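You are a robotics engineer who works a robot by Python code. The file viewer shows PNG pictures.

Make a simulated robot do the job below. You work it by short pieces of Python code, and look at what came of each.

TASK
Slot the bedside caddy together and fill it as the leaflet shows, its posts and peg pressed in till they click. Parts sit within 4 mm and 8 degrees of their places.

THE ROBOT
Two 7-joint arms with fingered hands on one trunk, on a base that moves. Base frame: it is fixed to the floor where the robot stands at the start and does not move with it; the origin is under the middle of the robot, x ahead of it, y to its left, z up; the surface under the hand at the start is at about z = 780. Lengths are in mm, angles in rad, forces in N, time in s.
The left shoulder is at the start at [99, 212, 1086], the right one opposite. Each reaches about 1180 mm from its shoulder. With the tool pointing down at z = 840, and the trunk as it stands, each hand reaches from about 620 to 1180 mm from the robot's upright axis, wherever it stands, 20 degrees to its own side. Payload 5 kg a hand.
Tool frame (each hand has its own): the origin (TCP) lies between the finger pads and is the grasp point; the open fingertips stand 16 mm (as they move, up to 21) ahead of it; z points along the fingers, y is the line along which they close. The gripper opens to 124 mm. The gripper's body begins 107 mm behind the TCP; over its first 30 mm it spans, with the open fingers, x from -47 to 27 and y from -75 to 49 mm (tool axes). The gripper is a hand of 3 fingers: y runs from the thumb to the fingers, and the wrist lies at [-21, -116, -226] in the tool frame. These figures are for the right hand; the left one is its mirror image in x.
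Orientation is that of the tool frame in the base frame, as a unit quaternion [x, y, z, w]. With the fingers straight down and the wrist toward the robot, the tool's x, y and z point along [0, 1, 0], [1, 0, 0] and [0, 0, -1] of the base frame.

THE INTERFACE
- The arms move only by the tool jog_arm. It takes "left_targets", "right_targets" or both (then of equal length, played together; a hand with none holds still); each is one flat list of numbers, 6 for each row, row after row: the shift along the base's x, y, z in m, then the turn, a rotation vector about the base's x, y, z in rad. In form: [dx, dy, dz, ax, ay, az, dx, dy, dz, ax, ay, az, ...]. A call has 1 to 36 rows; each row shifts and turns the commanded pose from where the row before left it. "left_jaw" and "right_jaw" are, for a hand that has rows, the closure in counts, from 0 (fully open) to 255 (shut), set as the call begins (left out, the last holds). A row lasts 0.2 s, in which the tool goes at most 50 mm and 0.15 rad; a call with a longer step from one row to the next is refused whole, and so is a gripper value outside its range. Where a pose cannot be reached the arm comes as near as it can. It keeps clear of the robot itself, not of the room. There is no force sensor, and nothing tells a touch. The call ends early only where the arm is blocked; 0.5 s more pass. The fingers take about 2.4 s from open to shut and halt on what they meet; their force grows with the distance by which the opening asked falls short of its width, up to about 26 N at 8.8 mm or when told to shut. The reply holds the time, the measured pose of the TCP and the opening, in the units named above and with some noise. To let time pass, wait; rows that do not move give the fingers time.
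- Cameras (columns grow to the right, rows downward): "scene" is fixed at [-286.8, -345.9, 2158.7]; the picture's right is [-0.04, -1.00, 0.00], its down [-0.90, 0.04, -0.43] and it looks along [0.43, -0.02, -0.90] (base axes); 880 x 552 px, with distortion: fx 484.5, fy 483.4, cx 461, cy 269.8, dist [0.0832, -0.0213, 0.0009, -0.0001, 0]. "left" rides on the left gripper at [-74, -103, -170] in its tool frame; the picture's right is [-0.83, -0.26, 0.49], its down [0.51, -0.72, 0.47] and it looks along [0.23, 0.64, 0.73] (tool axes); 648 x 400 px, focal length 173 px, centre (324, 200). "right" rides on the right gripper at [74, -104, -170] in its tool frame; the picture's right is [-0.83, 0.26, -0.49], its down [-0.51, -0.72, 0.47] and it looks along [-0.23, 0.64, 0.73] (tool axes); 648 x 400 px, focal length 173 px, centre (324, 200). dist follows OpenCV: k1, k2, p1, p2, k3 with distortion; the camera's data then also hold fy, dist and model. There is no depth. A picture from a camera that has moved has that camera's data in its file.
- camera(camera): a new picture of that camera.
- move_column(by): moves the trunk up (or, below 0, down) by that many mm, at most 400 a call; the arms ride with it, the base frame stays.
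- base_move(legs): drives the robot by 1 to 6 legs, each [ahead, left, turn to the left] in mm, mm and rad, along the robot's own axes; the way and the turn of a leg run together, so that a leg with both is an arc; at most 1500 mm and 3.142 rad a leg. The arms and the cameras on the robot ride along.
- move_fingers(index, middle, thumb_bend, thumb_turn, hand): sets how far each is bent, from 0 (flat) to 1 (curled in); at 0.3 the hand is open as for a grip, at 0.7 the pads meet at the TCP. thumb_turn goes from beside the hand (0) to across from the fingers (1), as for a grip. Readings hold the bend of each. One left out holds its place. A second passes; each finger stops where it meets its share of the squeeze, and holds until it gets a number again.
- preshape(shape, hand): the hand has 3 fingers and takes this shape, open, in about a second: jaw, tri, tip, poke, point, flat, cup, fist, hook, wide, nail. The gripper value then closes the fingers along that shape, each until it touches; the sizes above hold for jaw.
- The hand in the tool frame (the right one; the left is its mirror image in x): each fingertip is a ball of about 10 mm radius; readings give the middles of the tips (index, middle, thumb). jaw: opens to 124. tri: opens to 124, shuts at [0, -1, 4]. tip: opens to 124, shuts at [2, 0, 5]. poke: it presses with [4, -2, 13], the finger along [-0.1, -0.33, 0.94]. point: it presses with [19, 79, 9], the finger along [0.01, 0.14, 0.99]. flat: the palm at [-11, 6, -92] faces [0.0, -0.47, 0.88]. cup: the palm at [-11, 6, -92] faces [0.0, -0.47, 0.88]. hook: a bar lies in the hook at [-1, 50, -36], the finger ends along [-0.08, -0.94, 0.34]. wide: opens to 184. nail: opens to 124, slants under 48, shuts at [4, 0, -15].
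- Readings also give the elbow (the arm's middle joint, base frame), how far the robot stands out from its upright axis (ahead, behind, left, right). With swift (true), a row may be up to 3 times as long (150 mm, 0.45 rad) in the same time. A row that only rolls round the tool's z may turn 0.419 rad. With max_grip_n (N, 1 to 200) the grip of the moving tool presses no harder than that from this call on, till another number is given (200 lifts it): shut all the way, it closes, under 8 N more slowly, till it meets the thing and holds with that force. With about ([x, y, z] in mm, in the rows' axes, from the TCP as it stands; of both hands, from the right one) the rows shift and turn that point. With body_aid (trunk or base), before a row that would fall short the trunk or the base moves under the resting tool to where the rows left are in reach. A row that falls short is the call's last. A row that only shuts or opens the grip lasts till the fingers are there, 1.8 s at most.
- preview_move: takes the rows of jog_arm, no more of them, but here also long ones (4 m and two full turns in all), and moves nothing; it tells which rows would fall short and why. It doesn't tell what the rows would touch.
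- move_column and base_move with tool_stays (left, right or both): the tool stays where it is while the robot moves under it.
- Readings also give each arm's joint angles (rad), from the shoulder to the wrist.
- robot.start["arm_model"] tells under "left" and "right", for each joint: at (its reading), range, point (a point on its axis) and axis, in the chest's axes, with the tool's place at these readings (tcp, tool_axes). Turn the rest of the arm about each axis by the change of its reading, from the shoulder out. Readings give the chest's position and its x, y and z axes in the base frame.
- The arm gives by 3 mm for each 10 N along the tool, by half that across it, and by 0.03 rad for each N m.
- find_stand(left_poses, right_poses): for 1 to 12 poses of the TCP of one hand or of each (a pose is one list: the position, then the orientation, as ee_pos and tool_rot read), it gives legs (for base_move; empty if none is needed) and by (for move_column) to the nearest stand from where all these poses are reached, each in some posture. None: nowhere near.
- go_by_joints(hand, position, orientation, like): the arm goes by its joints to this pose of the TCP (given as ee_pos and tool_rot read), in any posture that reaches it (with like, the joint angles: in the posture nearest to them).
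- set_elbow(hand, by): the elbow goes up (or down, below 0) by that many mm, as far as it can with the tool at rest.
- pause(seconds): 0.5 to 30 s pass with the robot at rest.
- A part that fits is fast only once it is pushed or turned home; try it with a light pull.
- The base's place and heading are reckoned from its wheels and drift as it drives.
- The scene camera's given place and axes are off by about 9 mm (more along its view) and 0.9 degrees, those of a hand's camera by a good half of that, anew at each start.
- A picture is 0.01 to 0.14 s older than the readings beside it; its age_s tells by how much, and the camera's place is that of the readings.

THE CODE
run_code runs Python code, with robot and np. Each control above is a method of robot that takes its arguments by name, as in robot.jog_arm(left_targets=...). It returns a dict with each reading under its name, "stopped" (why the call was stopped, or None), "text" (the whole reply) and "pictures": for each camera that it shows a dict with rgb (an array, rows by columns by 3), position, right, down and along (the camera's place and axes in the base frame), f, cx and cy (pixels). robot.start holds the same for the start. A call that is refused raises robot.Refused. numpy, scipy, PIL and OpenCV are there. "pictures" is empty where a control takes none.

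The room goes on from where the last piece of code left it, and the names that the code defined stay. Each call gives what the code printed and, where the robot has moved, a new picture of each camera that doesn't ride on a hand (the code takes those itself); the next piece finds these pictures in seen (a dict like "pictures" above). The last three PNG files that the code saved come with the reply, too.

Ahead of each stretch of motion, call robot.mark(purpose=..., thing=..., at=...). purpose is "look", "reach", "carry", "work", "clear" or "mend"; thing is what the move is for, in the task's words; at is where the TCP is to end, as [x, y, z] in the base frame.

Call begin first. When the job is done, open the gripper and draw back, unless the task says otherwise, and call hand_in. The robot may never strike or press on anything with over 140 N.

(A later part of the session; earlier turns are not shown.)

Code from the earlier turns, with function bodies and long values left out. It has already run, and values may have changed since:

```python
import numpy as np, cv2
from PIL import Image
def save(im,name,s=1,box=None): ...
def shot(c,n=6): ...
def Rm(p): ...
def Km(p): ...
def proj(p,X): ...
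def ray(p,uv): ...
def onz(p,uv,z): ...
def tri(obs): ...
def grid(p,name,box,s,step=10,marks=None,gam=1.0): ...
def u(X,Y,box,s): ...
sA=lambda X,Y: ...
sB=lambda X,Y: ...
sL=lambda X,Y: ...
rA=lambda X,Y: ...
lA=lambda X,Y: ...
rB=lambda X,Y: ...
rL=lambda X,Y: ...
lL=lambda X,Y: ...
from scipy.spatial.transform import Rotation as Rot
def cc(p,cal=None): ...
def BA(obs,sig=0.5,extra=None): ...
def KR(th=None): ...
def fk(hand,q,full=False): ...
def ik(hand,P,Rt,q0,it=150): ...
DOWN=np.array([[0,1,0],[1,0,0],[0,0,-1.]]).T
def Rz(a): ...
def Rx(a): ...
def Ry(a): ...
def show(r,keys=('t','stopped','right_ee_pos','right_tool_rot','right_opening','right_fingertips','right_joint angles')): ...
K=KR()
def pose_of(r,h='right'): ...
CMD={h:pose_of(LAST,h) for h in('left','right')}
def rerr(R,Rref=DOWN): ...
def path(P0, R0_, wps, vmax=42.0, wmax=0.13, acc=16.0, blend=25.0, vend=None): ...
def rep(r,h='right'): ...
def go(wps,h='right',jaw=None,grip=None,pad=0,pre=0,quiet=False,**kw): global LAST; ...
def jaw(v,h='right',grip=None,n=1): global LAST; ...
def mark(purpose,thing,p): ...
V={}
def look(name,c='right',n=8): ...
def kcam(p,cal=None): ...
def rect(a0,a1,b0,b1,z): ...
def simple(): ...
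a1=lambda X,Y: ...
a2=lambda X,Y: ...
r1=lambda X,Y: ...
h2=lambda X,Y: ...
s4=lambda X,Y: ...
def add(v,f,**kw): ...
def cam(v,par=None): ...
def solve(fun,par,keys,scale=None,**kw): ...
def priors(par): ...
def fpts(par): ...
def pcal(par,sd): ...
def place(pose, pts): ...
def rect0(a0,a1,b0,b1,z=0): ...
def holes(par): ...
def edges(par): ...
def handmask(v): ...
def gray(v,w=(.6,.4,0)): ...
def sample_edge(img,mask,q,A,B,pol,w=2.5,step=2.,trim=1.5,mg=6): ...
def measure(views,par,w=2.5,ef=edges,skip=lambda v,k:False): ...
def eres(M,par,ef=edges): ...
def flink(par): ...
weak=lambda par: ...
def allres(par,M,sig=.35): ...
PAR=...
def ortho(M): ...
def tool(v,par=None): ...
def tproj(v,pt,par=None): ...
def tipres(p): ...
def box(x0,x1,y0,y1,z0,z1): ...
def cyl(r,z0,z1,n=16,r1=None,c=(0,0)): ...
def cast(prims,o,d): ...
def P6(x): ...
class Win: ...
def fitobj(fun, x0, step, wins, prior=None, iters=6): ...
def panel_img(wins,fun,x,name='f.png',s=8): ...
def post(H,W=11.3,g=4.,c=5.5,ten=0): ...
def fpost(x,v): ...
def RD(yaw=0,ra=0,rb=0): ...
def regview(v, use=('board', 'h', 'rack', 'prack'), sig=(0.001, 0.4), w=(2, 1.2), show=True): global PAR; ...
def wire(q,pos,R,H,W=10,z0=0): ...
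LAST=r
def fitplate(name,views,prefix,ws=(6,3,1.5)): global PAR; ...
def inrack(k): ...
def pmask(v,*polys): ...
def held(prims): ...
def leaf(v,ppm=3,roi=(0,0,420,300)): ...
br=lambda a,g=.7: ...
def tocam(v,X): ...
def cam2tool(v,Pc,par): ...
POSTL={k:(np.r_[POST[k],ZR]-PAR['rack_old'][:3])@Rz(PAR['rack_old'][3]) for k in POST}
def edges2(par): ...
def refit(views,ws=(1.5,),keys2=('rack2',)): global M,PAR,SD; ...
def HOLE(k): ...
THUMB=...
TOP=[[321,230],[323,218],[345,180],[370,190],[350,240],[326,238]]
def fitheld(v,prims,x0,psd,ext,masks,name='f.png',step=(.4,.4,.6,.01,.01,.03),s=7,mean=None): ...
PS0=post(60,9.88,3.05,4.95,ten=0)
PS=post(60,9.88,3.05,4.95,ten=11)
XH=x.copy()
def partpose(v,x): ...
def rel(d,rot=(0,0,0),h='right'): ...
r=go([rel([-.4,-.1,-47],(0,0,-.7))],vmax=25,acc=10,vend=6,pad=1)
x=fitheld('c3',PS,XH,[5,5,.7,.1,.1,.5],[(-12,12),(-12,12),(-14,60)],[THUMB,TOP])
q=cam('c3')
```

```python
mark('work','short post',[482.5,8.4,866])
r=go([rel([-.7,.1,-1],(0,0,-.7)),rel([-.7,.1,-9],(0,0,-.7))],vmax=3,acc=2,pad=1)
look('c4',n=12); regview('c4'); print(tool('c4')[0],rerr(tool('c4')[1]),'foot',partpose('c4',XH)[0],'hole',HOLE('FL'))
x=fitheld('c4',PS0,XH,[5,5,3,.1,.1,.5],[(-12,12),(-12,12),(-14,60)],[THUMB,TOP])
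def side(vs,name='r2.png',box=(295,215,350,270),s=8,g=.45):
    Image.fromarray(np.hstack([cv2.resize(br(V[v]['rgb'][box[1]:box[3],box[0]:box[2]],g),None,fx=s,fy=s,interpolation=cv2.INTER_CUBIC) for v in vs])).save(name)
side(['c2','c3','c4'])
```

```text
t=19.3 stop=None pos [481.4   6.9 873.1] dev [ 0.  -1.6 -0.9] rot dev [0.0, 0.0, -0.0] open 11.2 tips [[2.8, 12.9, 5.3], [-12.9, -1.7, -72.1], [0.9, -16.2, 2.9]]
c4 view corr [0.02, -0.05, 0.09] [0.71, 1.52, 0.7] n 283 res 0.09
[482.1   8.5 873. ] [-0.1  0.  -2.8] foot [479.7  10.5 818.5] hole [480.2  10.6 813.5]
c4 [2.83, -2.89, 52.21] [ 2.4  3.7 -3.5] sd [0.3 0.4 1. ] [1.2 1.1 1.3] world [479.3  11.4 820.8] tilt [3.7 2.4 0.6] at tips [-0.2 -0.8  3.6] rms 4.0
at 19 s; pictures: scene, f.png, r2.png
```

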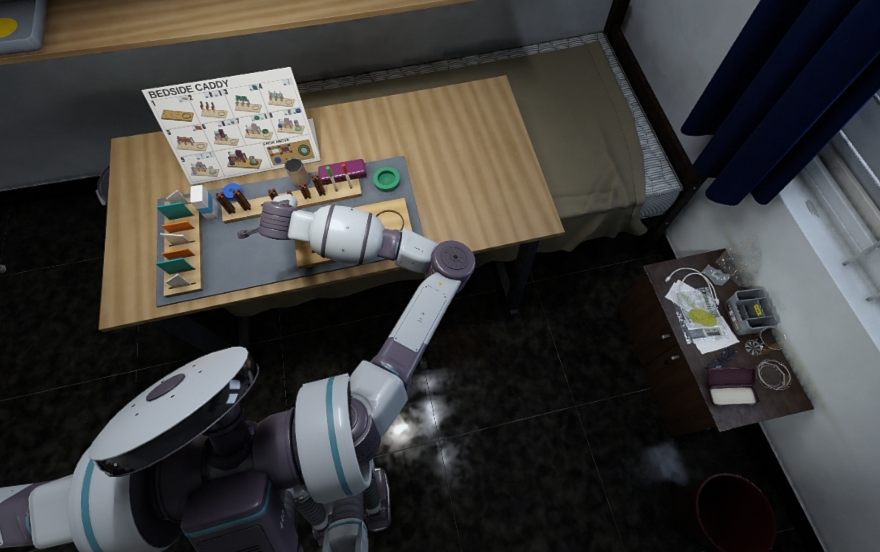

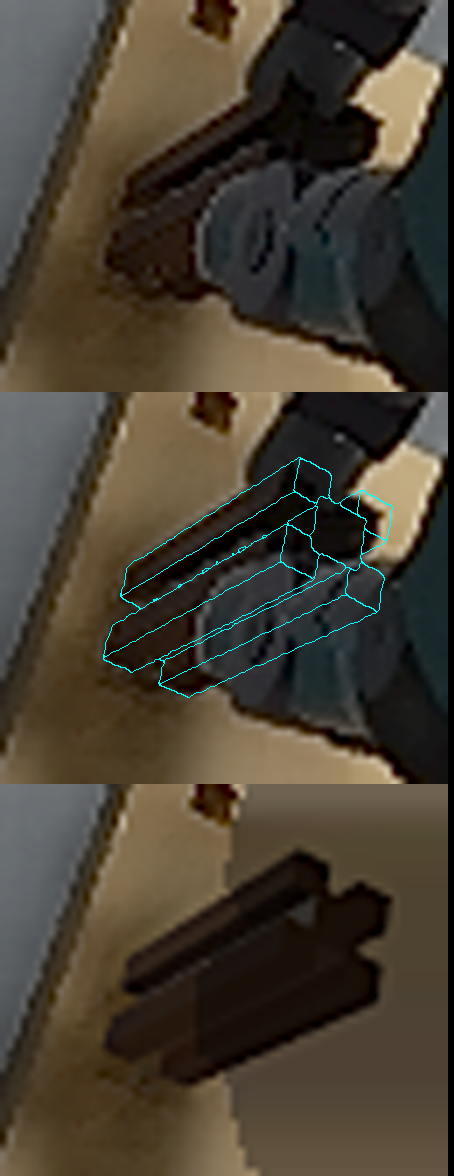

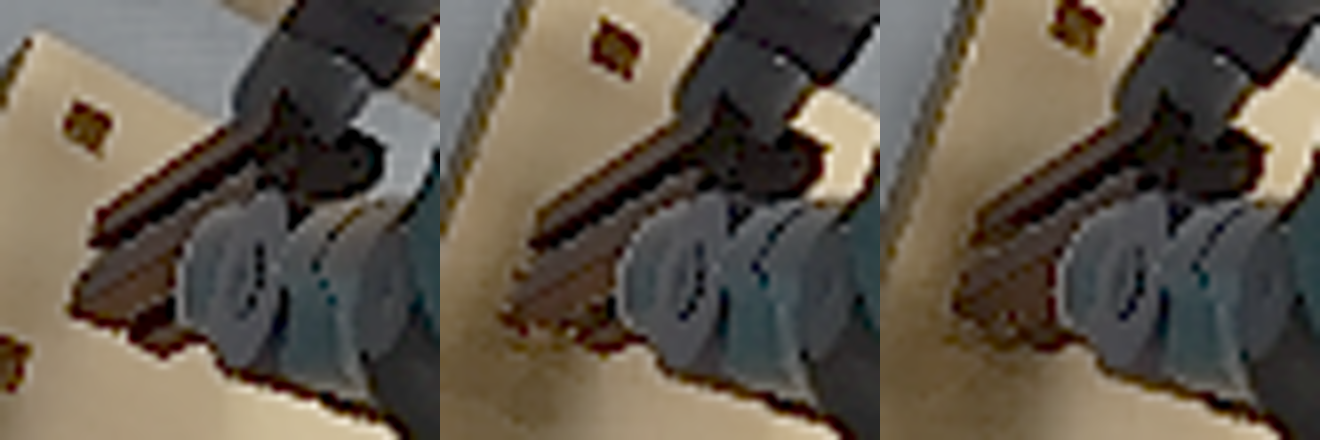

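```python
def state(v,x=None):
    look(v,n=10); regview(v,show=False); P_,Rt=tool(v); print(v,'tool',P_.round(2).tolist(),'lag',(P_-CMD['right'][0]).round(2).tolist(),'rot',rerr(Rt),'part' ,partpose(v,XH if x is None else x)[0].round(2).tolist())
r=go([rel([.3,0,-7])],vmax=3,acc=3,pad=1); state('c5')
side(['c3','c4','c5'])
```

```text
t=20.3 stop=None pos [482.    6.7 868.8] dev [ 0.3 -1.8  1.8] rot dev [0.0, 0.0, -0.0] open 11.2 tips [[2.8, 12.9, 5.3], [-12.9, -1.7, -72.1], [0.9, -16.2, 2.9]]
c5 tool [482.16, 8.53, 868.05] lag [0.46, 0.03, 1.05] rot [-0.  -0.  -2.8] part [479.86, 10.6, 813.52]
at 20 s; pictures: scene, r2.png
```

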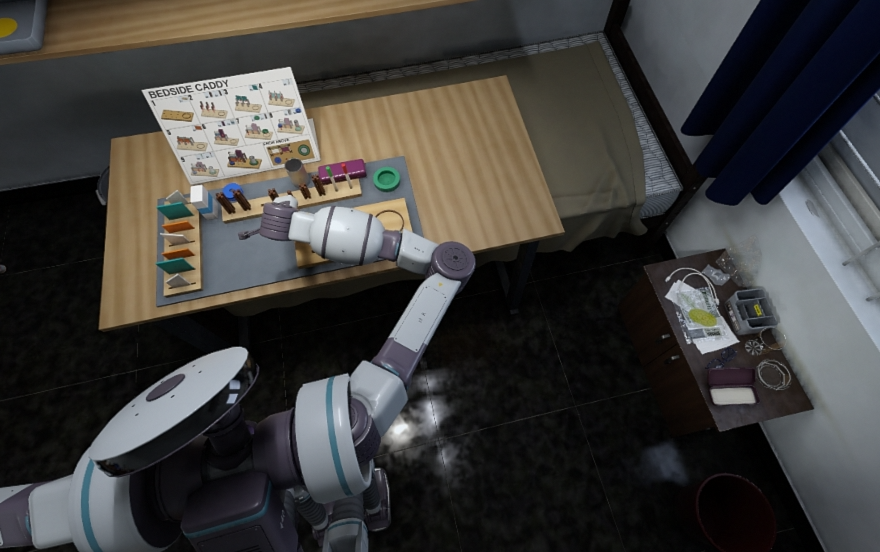

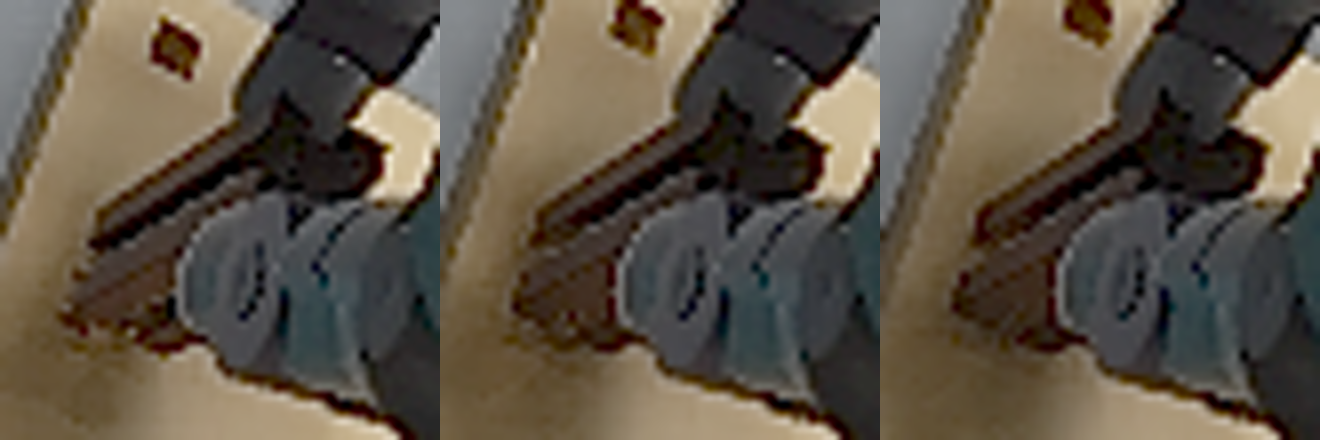

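```python
r=go([rel([0,0,-7])],vmax=3,acc=3,pad=1); state('c6')
side(['c4','c5','c6'])
```

```text
t=21.3 stop=None pos [480.8   8.  863.9] dev [-0.9 -0.5  3.9] rot dev [0.05, -0.25, 0.16] open 10.8 tips [[2.8, 12.9, 5.3], [-12.9, -1.7, -72.1], [0.9, -16.2, 2.9]]
c6 tool [481.66, 9.02, 864.11] lag [-0.04, 0.52, 4.11] rot [ 0.  -0.2 -2.8] part [479.52, 11.16, 809.58]
at 21 s; pictures: scene, r2.png
```

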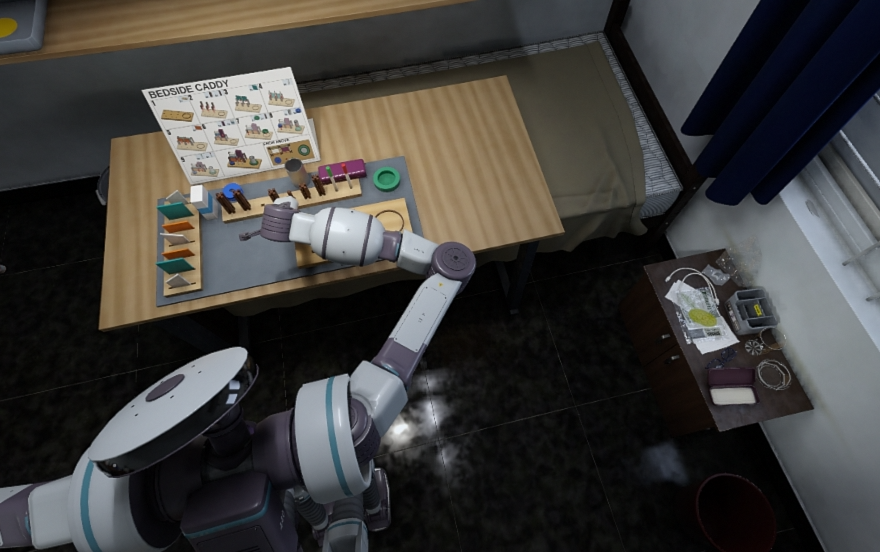

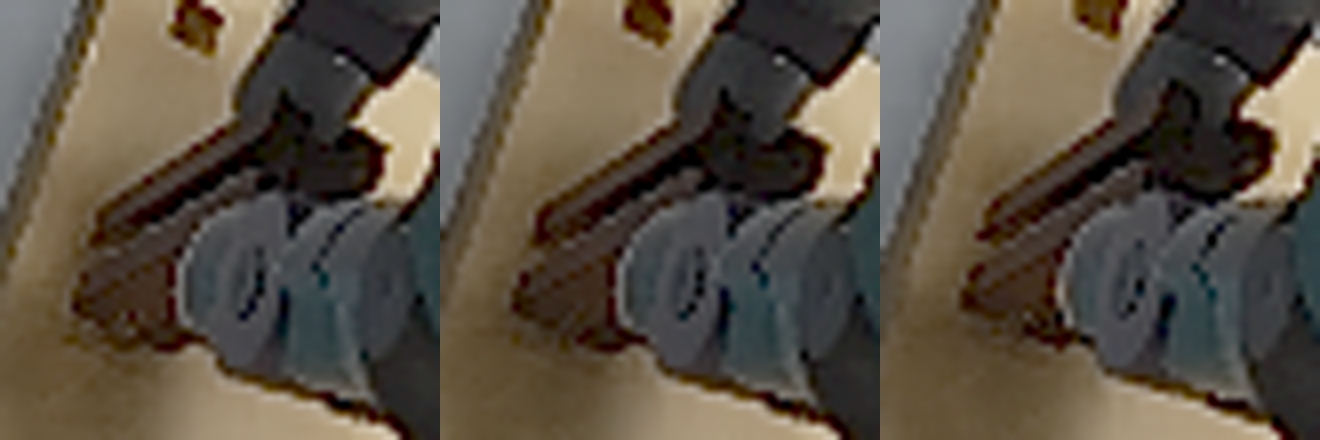

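```python
r=go([rel([0,0,7.5])],vmax=3,acc=3,pad=1); state('c7')
regview('c7',use=('prack','rk')); print('against the racks',tool('c7')[0]); regview('c7',use=('board','h')); print('against the board',tool('c7')[0])
side(['c5','c6','c7'])
```

```text
t=22.5 stop=None pos [481.8   7.  865. ] dev [ 0.1 -1.5 -2.5] rot dev [0.09, 0.07, -0.0] open 10.5 tips [[2.8, 12.9, 5.3], [-12.9, -1.7, -72.1], [0.8, -15.8, 3.4]]
c7 tool [481.64, 9.12, 865.4] lag [-0.06, 0.62, -2.1] rot [-0.1  0.  -2.8] part [479.29, 11.14, 810.87]
c7 view corr [0.03, 0.02, -0.08] [0.46, 0.21, 0.66] n 124 res 0.08
against the racks [481.2   8.8 865.9]
c7 view corr [0.01, -0.07, -0.01] [0.38, 0.45, -0.21] n 150 res 0.11
against the board [481.5   9.1 865.2]
at 23 s; pictures: scene, r2.png
```

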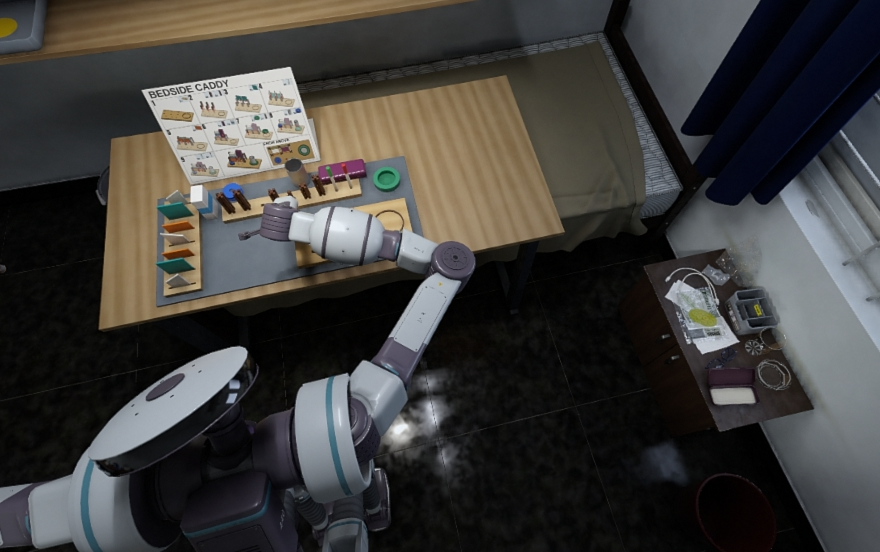

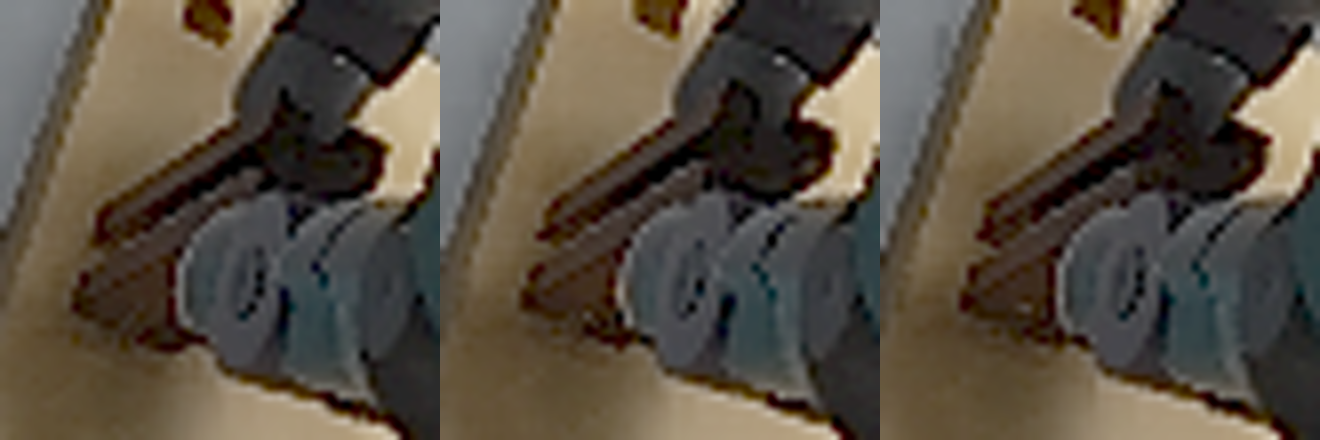

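```python
def RACK(k): return place(PAR['rack2'],POSTL[k]*[1,1.003,0])
mark('clear','short post',[481.7,8.5,895])
r=go([rel([0,0,-2.5])],jaw=180,pad=2)
p=RACK('p4'); print(p); g=p+[1.6,-2,54.5]
mark('reach','short post',g)
r=go([rel([0,0,38]),([g[0],g[1],905],RD(-.5))],blend=22,pad=1)
look('d1'); regview('d1'); print(tool('d1')[0],rerr(tool('d1')[1]))
def fitpost(k,vs,H,pos,yaw,name='f.png',free_z=False,masks=None):
    f=lambda x,v:(post(H,9.88,3.05,4.95),)+P6(x)
    x=np.r_[pos,0,0,yaw]; wins=[Win(v,*f(x,v),ext=[(-12,12),(-12,12),(0,H)],mask=handmask(v) if masks is None else pmask(v,*masks)) for v in vs]
    x,sd=fitobj(f,x,[.4,.4,.5 if free_z else 0,.008,.008,.03],wins,prior=(x.copy(),np.array([3,3,3,.02,.02,.05])),iters=8)
    print(k,'foot',x[:3].round(2).tolist(),'rot',np.degrees(x[3:]),'top',(x[:3]+P6(x)[1]@[0,0,H]).round(2).tolist(),'sd',sd[:3].round(2).tolist())
    if name: panel_img(wins,f,x,name,6)
    return x
HANDTIP=np.array([[648,180],[600,195],[520,160],[460,155],[410,138],[385,139],[368,150],[345,180],[326,212],[324,224],[334,229],[344,226],[343,244],[318,246],[311,256],[311,270],[320,283],[372,295],[432,256],[460,298],[515,335],[540,400],[648,400]],float)
x=fitpost('p4',['d1'],60,p,PAR['rack2'][3])
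x=fitpost('FL',['d1'],60,HOLE('FL'),PAR['board'][3],'f2.png',True)
save(V['d1'],'r.png',2)
```

```text
t=23.6 stop=None pos [481.8   6.2 863.8] dev [ 0.1 -2.3 -1.2] rot dev [0.0, 0.0, -0.0] open 25.4 tips [[2.5, 22.3, 4.3], [-12.9, -1.7, -69.7], [1.3, -23.7, 2.6]]
[632.6  65.9 808.9]
t=25.6 stop=None pos [635.4  60.6 905.3] dev [ 1.2 -3.3  0.3] rot dev [0.12, 0.39, -0.29] open 38.0 tips [[1.0, 27.5, 5.2], [-12.5, -5.2, -56.6], [-0.4, -30.2, 3.3]]
d1 view corr [-0.02, -0.05, -0.0] [0.45, 1.68, -0.16] n 273 res 0.09
[634.7  61.7 904.8] [ 0.1  0.3 -0.7]
p4 foot [632.39, 66.26, 808.92] rot [0.3 0.2 0.3] top [632.56, 65.9, 868.92] sd [0.37, 0.37, 0.0]
FL foot [479.84, 9.25, 811.15] rot [0.5 0.2 0.5] top [480.06, 8.77, 871.14] sd [0.21, 0.41, 0.8]
at 26 s; pictures: scene, f.png, f2.png, r.png
```

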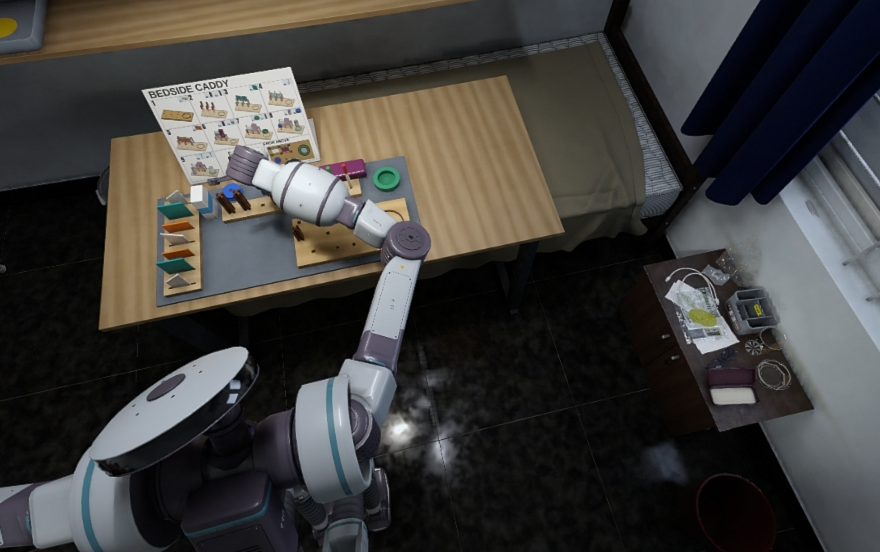

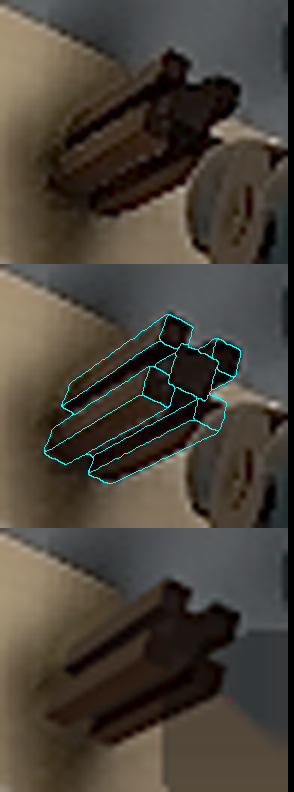

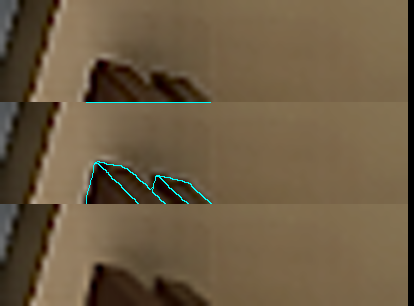

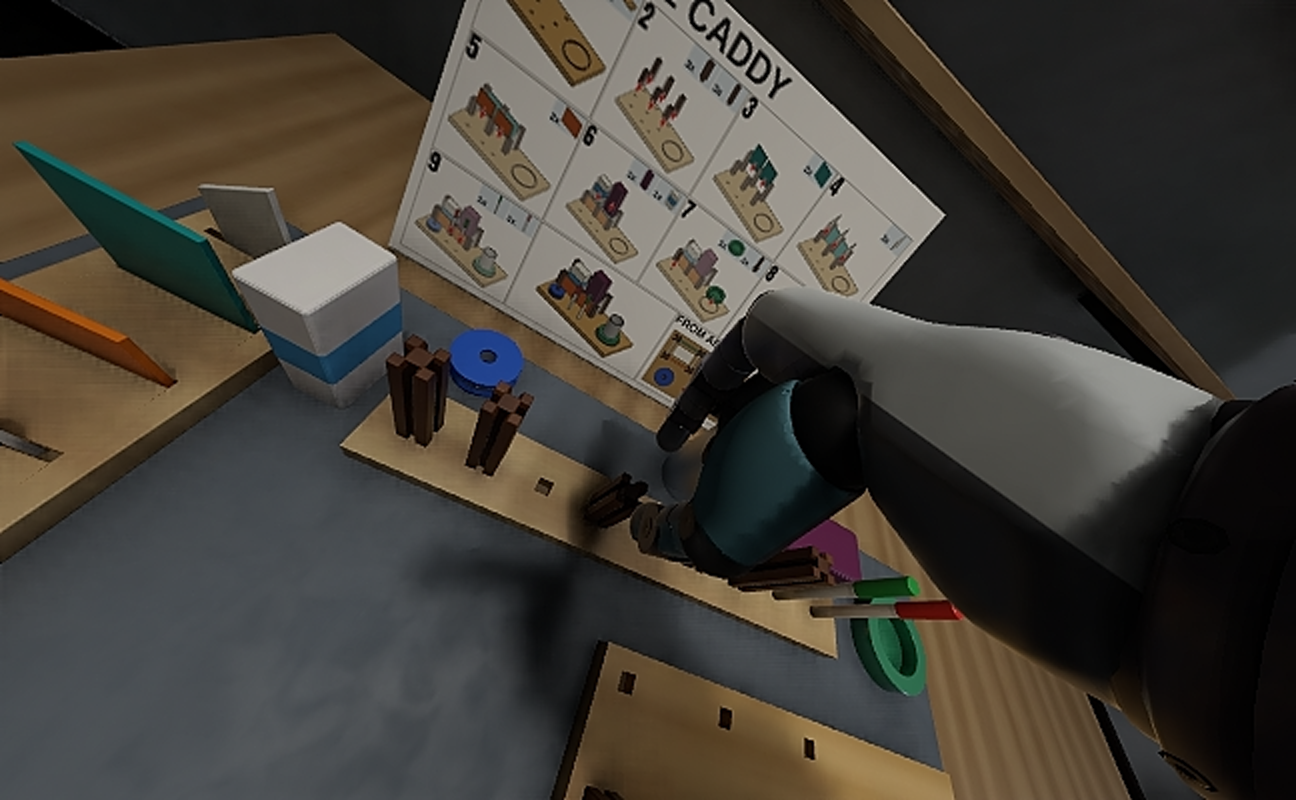

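```python
def to(v,target,rot=(0,0,0),h='right'): return rel(np.array(target)-tool(v)[0],rot,h)
g=np.array([632.5+1.6,66-2,863.4])
r=go([to('d1',g)],vmax=25,acc=10,vend=8,pad=1); state('d2'); e=g-tool('d2')[0]; print(e)
if np.abs(e[:2]).max()<1.2:
    r=jaw(255,grip=7); state('d3'); side(['d2','d3','c2'])
```

```text
t=26.7 stop=None pos [634.2  65.6 863.5] dev [ 0.6 -0.7 -0.1] rot dev [0.11, 0.23, -0.13] open 38.0 tips [[1.0, 27.5, 5.2], [-12.5, -5.2, -56.6], [-0.4, -30.2, 3.3]]
d2 tool [634.3, 65.93, 862.84] lag [0.73, -0.3, -0.79] rot [ 0.1  0.2 -0.7] part [631.75, 68.06, 808.32]
[-0.2 -1.9  0.6]
at 27 s; pictures: scene
```

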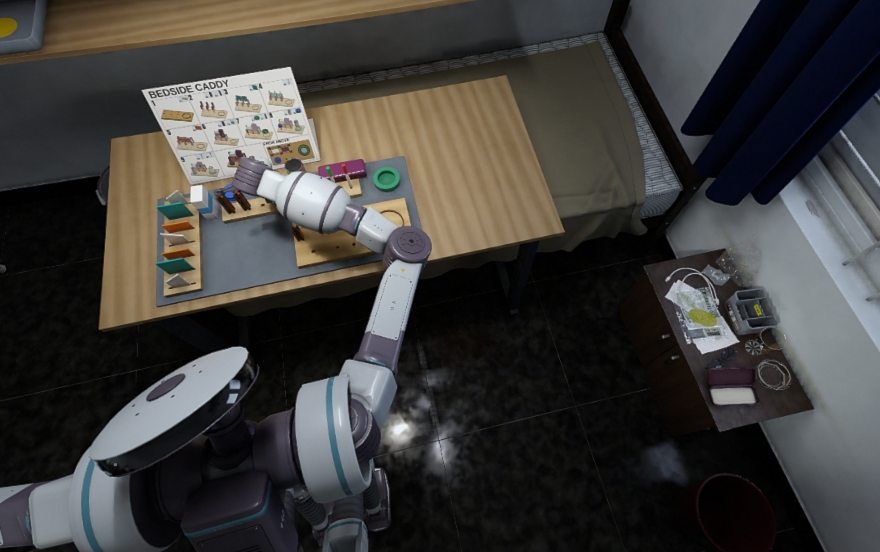

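```python
r=go([rel([-.2,-1.7,.3])],jaw=255,grip=7,pad=5); state('d3'); side(['d2','d3','c2'])
```

```text
t=28.4 stop=None pos [634.4  62.7 864. ] dev [ 1.1 -1.9  0.1] rot dev [0.27, 0.22, -0.13] open 16.1 tips [[2.4, 15.2, 5.5], [-13.3, -5.8, -62.3], [0.5, -20.5, 3.4]]
d3 tool [633.82, 63.92, 863.77] lag [0.45, -0.62, -0.16] rot [ 0.1  0.2 -0.7] part [631.29, 66.07, 809.25]
at 28 s; pictures: scene, r2.png
```

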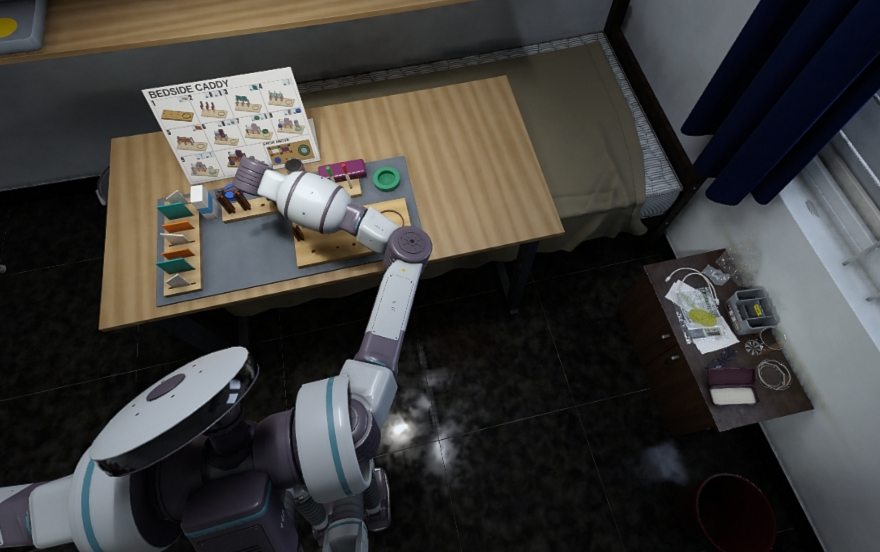

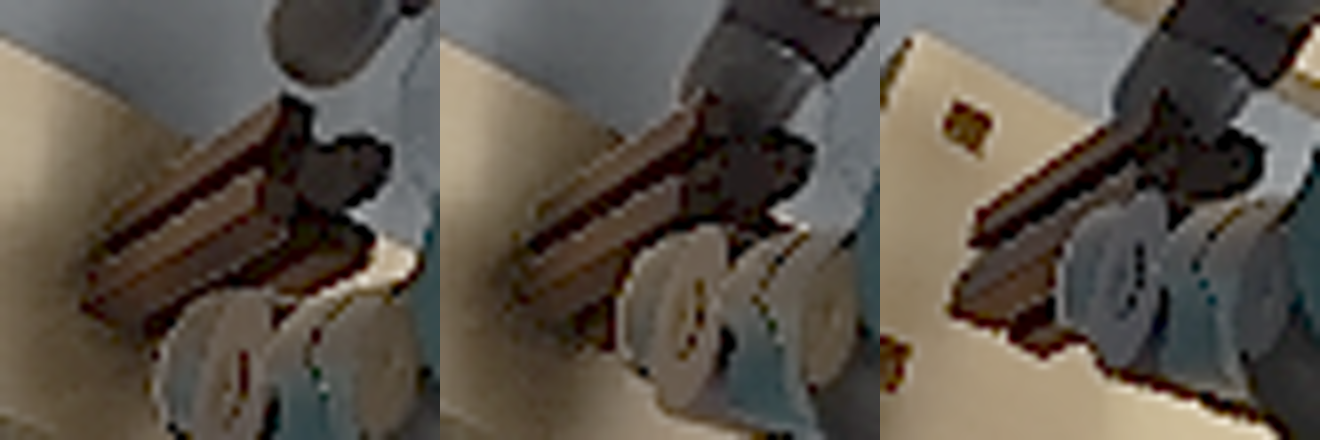

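```python
XH=np.array([2,-2,54.8,0,0,0.])
h=HOLE('FM'); mark('carry','short post',h+[2,-2,54.8])
r=go([rel([0,0,18])],vmax=9,acc=5,vend=9,quiet=True)
r=go([rel([0,0,30]),([h[0]+2,h[1]-2,928],RD(-1))],pad=1,blend=25)
look('d4',n=12); regview('d4'); fitplate('rack2',['d4'],'rk',ws=(2,1.2))
THUMB=[[314,246],[319,241],[328,239],[333,241],[344,238],[350,215],[360,200],[380,200],[380,290],[321,275],[317,260],[313,256]]
TOP=[[322,228],[323,218],[345,180],[370,190],[350,240],[328,236]]
XH=fitheld('d4',PS,XH,[5,5,.5,.1,.1,.5],[(-12,12),(-12,12),(-14,60)],[THUMB,TOP]); print(h)
grid(V['d4'],'r2.png',(150,120,520,400),4,20,gam=.7)
```

```text
t=31.9 stop=None pos [481.2 -74.1 929.3] dev [ 0.1 -1.1  1.3] rot dev [0.25, 0.05, -0.2] open 14.4 tips [[1.9, 16.1, 5.2], [-12.7, -3.3, -71.5], [0.5, -20.5, 3.4]]
d4 view corr [-0.03, 0.05, 0.11] [0.14, 0.15, 0.15] n 308 res 0.1
rack2 [632.954, 19.942, 808.92, 0.004] {'d4': np.float64(0.08)}
d4 [2.01, -1.9, 54.86] [-0.6 -0.5 -3.1] sd [0.2 0.2 0.4] [0.4 0.3 0.6] world [479.2 -71.2 874.4] tilt [-0.3 -0.5  2. ] at tips [ 2.4 -2.5  3.5] rms 5.1
[479.1 -71.1 813.5]
at 32 s; pictures: scene, f.png, r2.png
```

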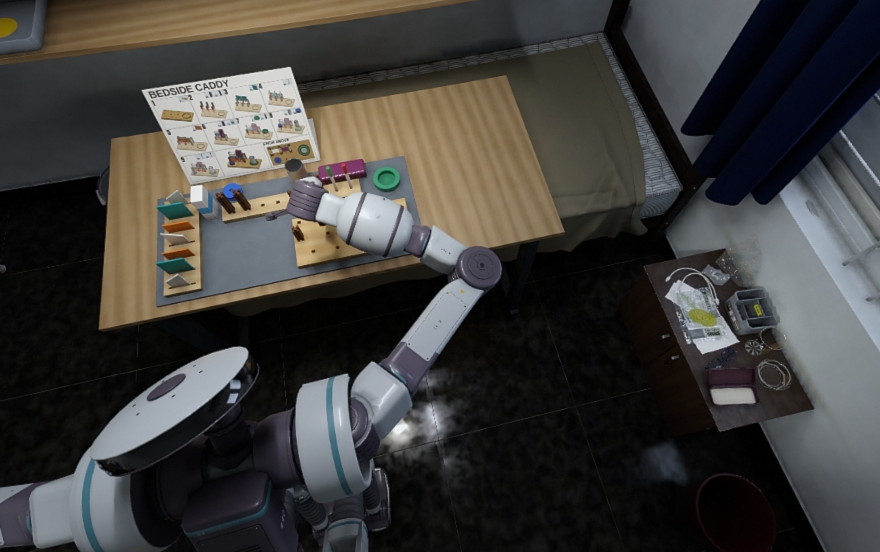

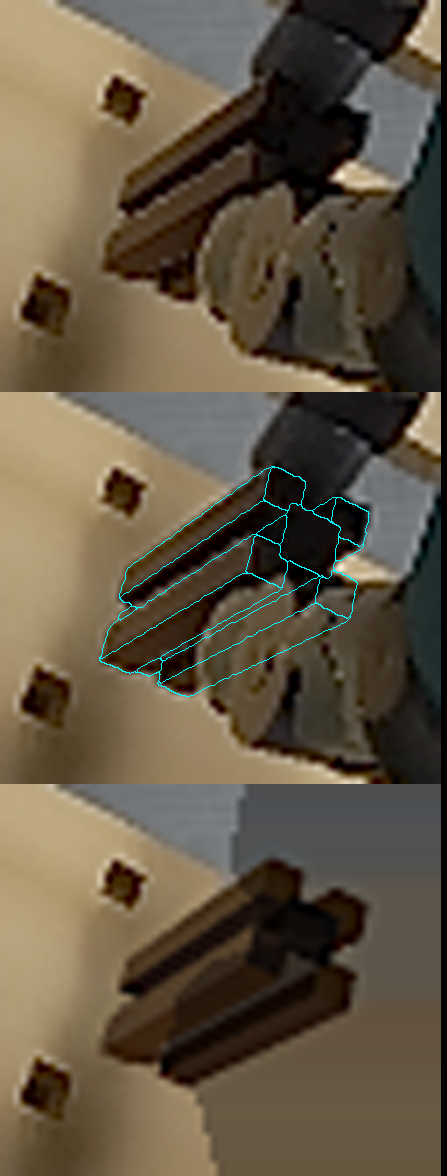

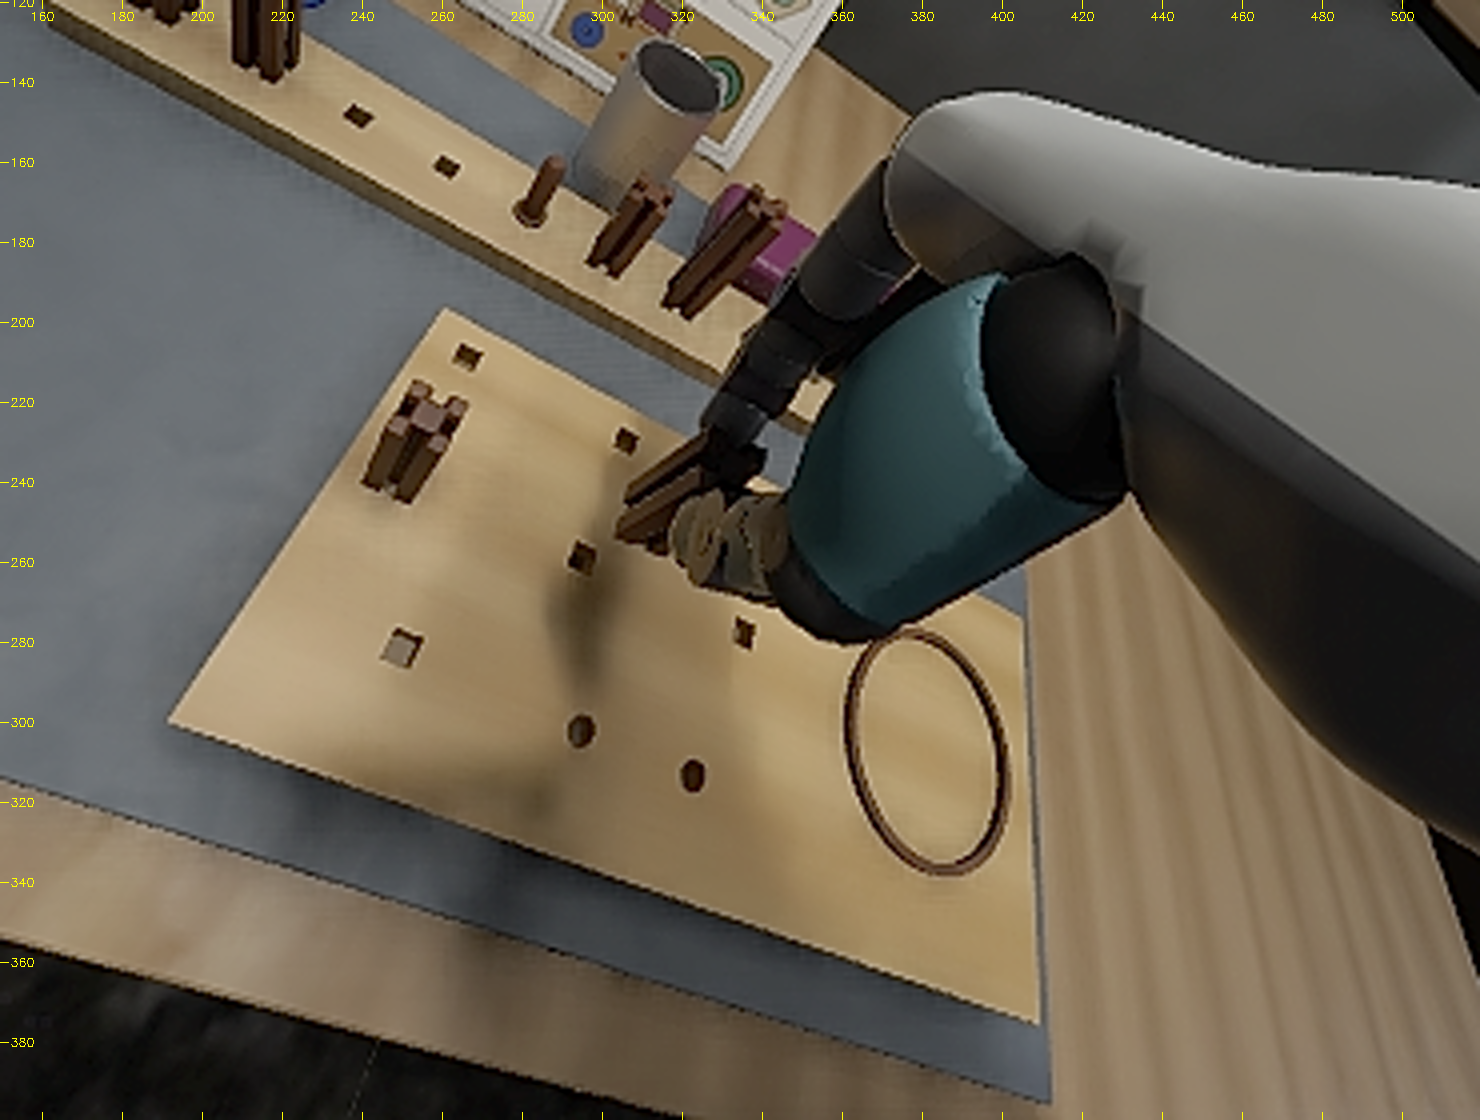

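```python
FILLED={'hFL'}
def regview(v,use=('board','h','prack','rk'),sig=(.002,.8),w=(2.5,1.2),show=True):
    global PAR
    PAR['n_'+v]=np.zeros(6)
    for ww in w:
        M1=measure([v],PAR,ww,skip=lambda v,k:not k.startswith(use) or k[:-1] in FILLED)
        PAR,sd,s=solve(lambda p:np.r_[allres(p,M1),p['n_'+v]/np.array([sig[0]]*3+[sig[1]]*3)],PAR,['n_'+v],loss='cauchy',f_scale=1.5,max_nfev=15)
    n=PAR['n_'+v]; r=eres(M1,PAR)[v]; q=np.median(abs(r))*1.48
    if show or q>.14: print(v,'view corr',np.degrees(n[:3]).round(2).tolist(),n[3:].round(2).tolist(),'n',len(r),'res',round(q,2))
def seat(k,vs,H,name='f2.png'):
    f=lambda x,v:(post(x[6],9.88,3.05,4.95),)+P6(x)
    x=np.r_[HOLE(k),0,0,PAR['board'][3],H]; wins=[Win(v,*f(x,v),ext=[(-12,12),(-12,12),(0,H)],mask=handmask(v)) for v in vs]
    x,sd=fitobj(f,x,[.4,.4,.5,.008,.008,.03,0],wins,prior=(x.copy(),np.array([.15,.15,3,.02,.02,.05,3])),iters=8)
    print(k,'foot - hole',(x[:3]-HOLE(k)).round(2).tolist(),'rot',np.degrees(x[3:6]),'sd',sd[:3].round(2).tolist())
    if name: panel_img(wins,f,x,name,6)
seat('FL',['d4','d1'],59.8)
def aim(v,x,hole,above,yaw=None,tip=12):
    p,R=partpose(v,x); e=rerr(R,np.eye(3)); dy=0 if yaw is None else ((np.degrees(yaw)-e[2]+45)%90-45)
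    P_,Rt=tool(v); Q=Rz(np.radians(dy)); t=P_+Q@(p+R@[0,0,-tip]-P_)
    d=np.array(hole)+[0,0,above]-t; print('aim',d.round(2).tolist(),'turn',round(dy,1),'tilt',e[:2]); return d,dy
d,dy=aim('d4',XH,HOLE('FM'),3.5,PAR['board'][3])
r=go([rel(d,(0,0,dy))],vmax=25,acc=10,vend=6,pad=1); state('d5'); d,dy=aim('d5',XH,HOLE('FM'),0,PAR['board'][3]); side(['d4','d5'])
```

```text
FL foot - hole [0.04, -0.08, 0.11] rot [0.1 0.  0.5] sd [0.07, 0.08, 0.18]
aim [-0.35, 0.11, -45.43] turn -2.8 tilt [-0.3 -0.5]
t=33.3 stop=None pos [480.2 -73.6 882.6] dev [-0.5 -0.6  0. ] rot dev [0.27, 0.21, 0.14] open 14.4 tips [[1.9, 16.1, 5.2], [-12.7, -3.3, -71.5], [0.5, -20.5, 3.4]]
d5 tool [479.8, -72.98, 881.69] lag [-0.91, -0.02, -0.88] rot [ 0.2  0.2 -3.8] part [477.81, -70.66, 826.85]
aim [1.17, -0.34, -1.38] turn -0.2 tilt [-0.3 -0.4]
at 33 s; pictures: scene, f2.png, r2.png
```

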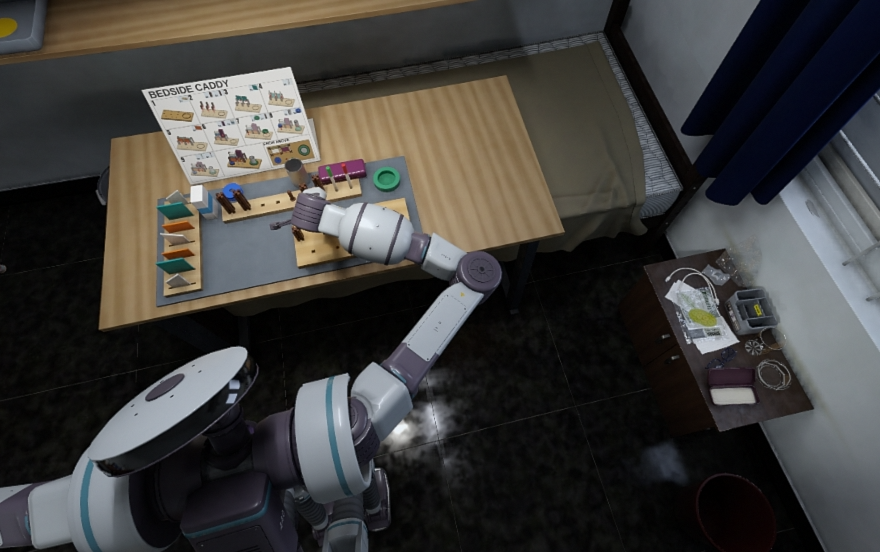

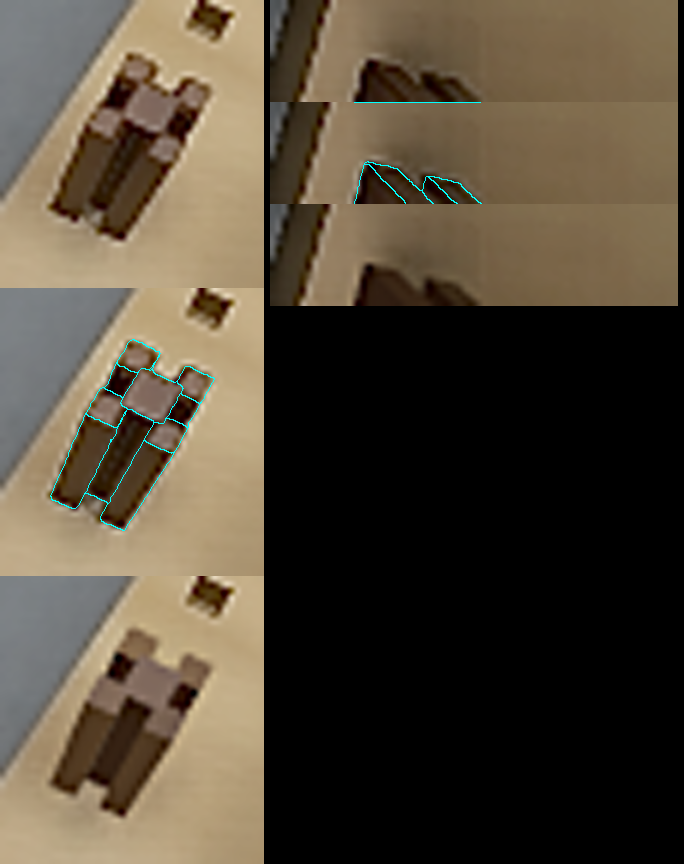

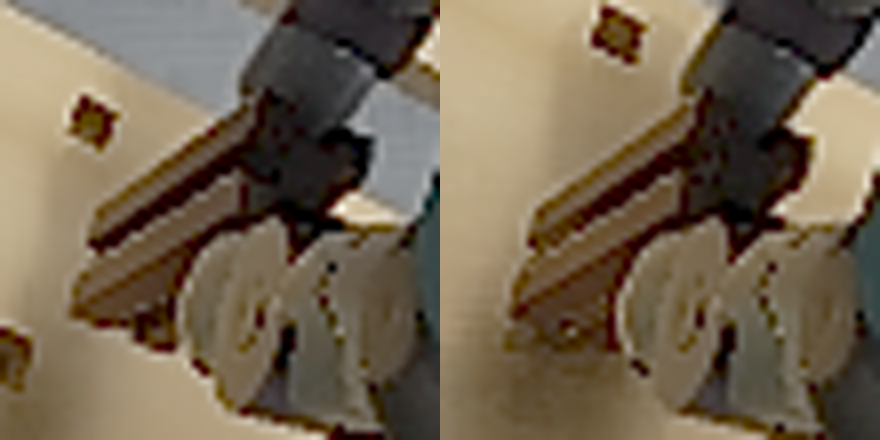

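```python
def rows_rel(steps,h='right',jawv=None,grip=None):
    global LAST
    rows=[]
    for s_ in steps: rows+=[float(v) for v in K@np.array(s_[:3],float)/1000]+[float(v) for v in K@np.radians(s_[3:6] if len(s_)>3 else [0,0,0])]; CMD[h]=rel(s_[:3],s_[3:6] if len(s_)>3 else (0,0,0),h)
    a={h+'_targets':rows}
    if jawv is not None: a[h+'_jaw']=int(jawv)
    if grip is not None: a['max_grip_n']=grip
    r=robot.jog_arm(**a); LAST=r; rep(r,h); return r
mark('work','short post',HOLE('FM')+[2,-2,54])
r=rows_rel([[d[0],d[1],0,0,0,dy],[0,0,-1]]+[[0,0,-2.5]]*2+[[0,0,-3.2]]*4+[[0,0,0]]); state('d6'); side(['d4','d5','d6'])
```

```text
t=35.4 stop=None pos [482.5 -75.3 866.8] dev [ 0.6 -2.   3. ] rot dev [0.18, 0.14, 0.14] open 13.6 tips [[2.9, 15.6, 5.4], [-12.7, -3.3, -71.5], [0.1, -16.6, 2.6]]
d6 tool [482.19, -73.59, 865.85] lag [0.31, -0.29, 2.07] rot [ 0.2  0.1 -3.8] part [480.36, -71.27, 811.0]
at 35 s; pictures: scene, r2.png
```

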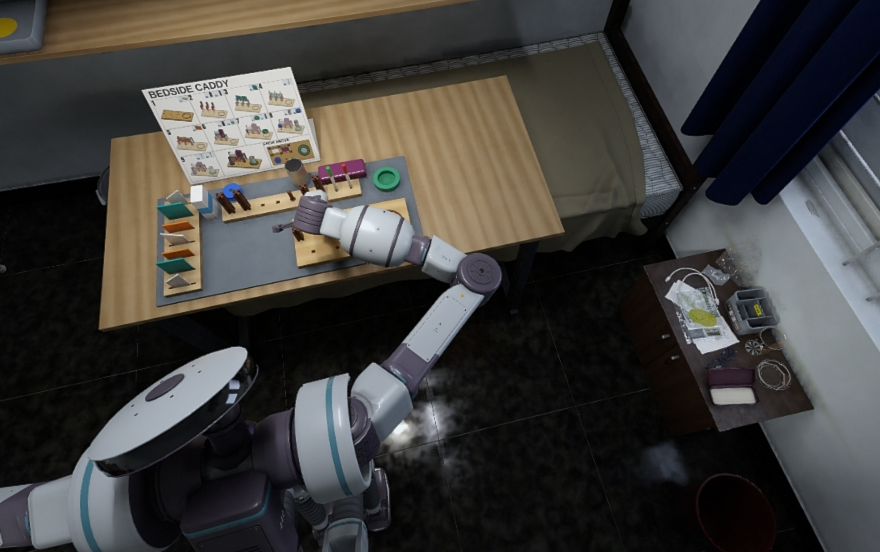

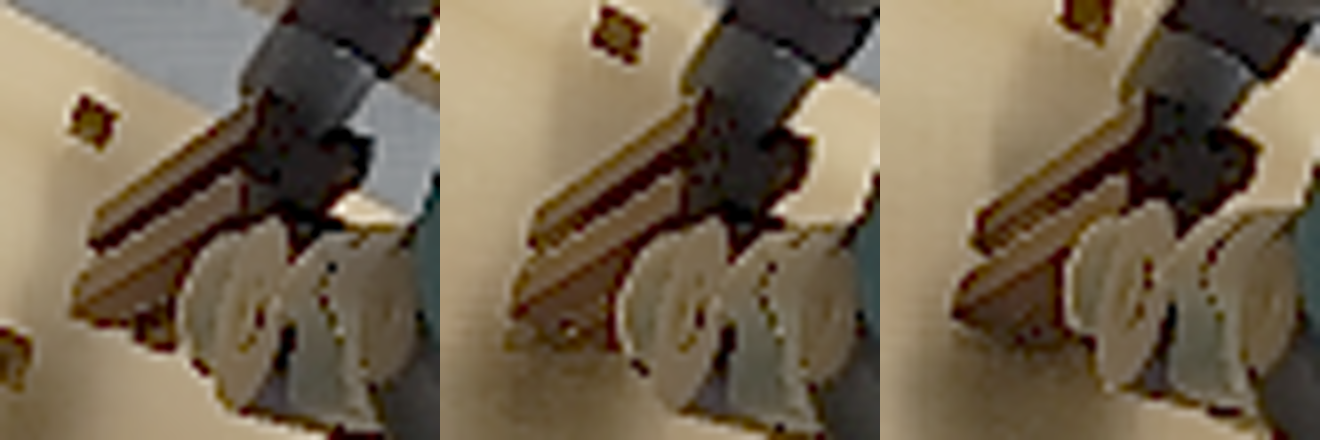

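```python
r=rows_rel([[-.4,0,-2.5],[0,0,-2.5],[0,0,0]]); state('d7')
lag=tool('d7')[0][2]-CMD['right'][0][2]
up=lag+.6+2.5
r=rows_rel([[0,0,up/3]]*3+[[0,0,0]]); state('d8'); side(['d6','d7','d8'])
```

```text
t=36.1 stop=None pos [482.3 -75.4 861.7] dev [ 0.8 -2.1  2.9] rot dev [0.25, 0.05, 0.31] open 14.1 tips [[2.9, 15.6, 5.4], [-12.7, -3.3, -71.5], [0.1, -16.6, 2.6]]
d7 tool [481.96, -73.71, 861.14] lag [0.48, -0.41, 2.36] rot [ 0.2  0.  -3.9] part [480.2, -71.37, 806.29]
t=37.0 stop=None pos [482.2 -74.3 862.2] dev [ 0.7 -1.  -2. ] rot dev [0.18, 0.14, 0.14] open 14.1 tips [[2.9, 15.6, 5.4], [-12.7, -3.3, -71.5], [0.9, -17.4, 3.1]]
d8 tool [482.41, -73.63, 861.94] lag [0.93, -0.33, -2.3] rot [ 0.2  0.3 -3.9] part [480.35, -71.33, 807.1]
at 37 s; pictures: scene, r2.png
```

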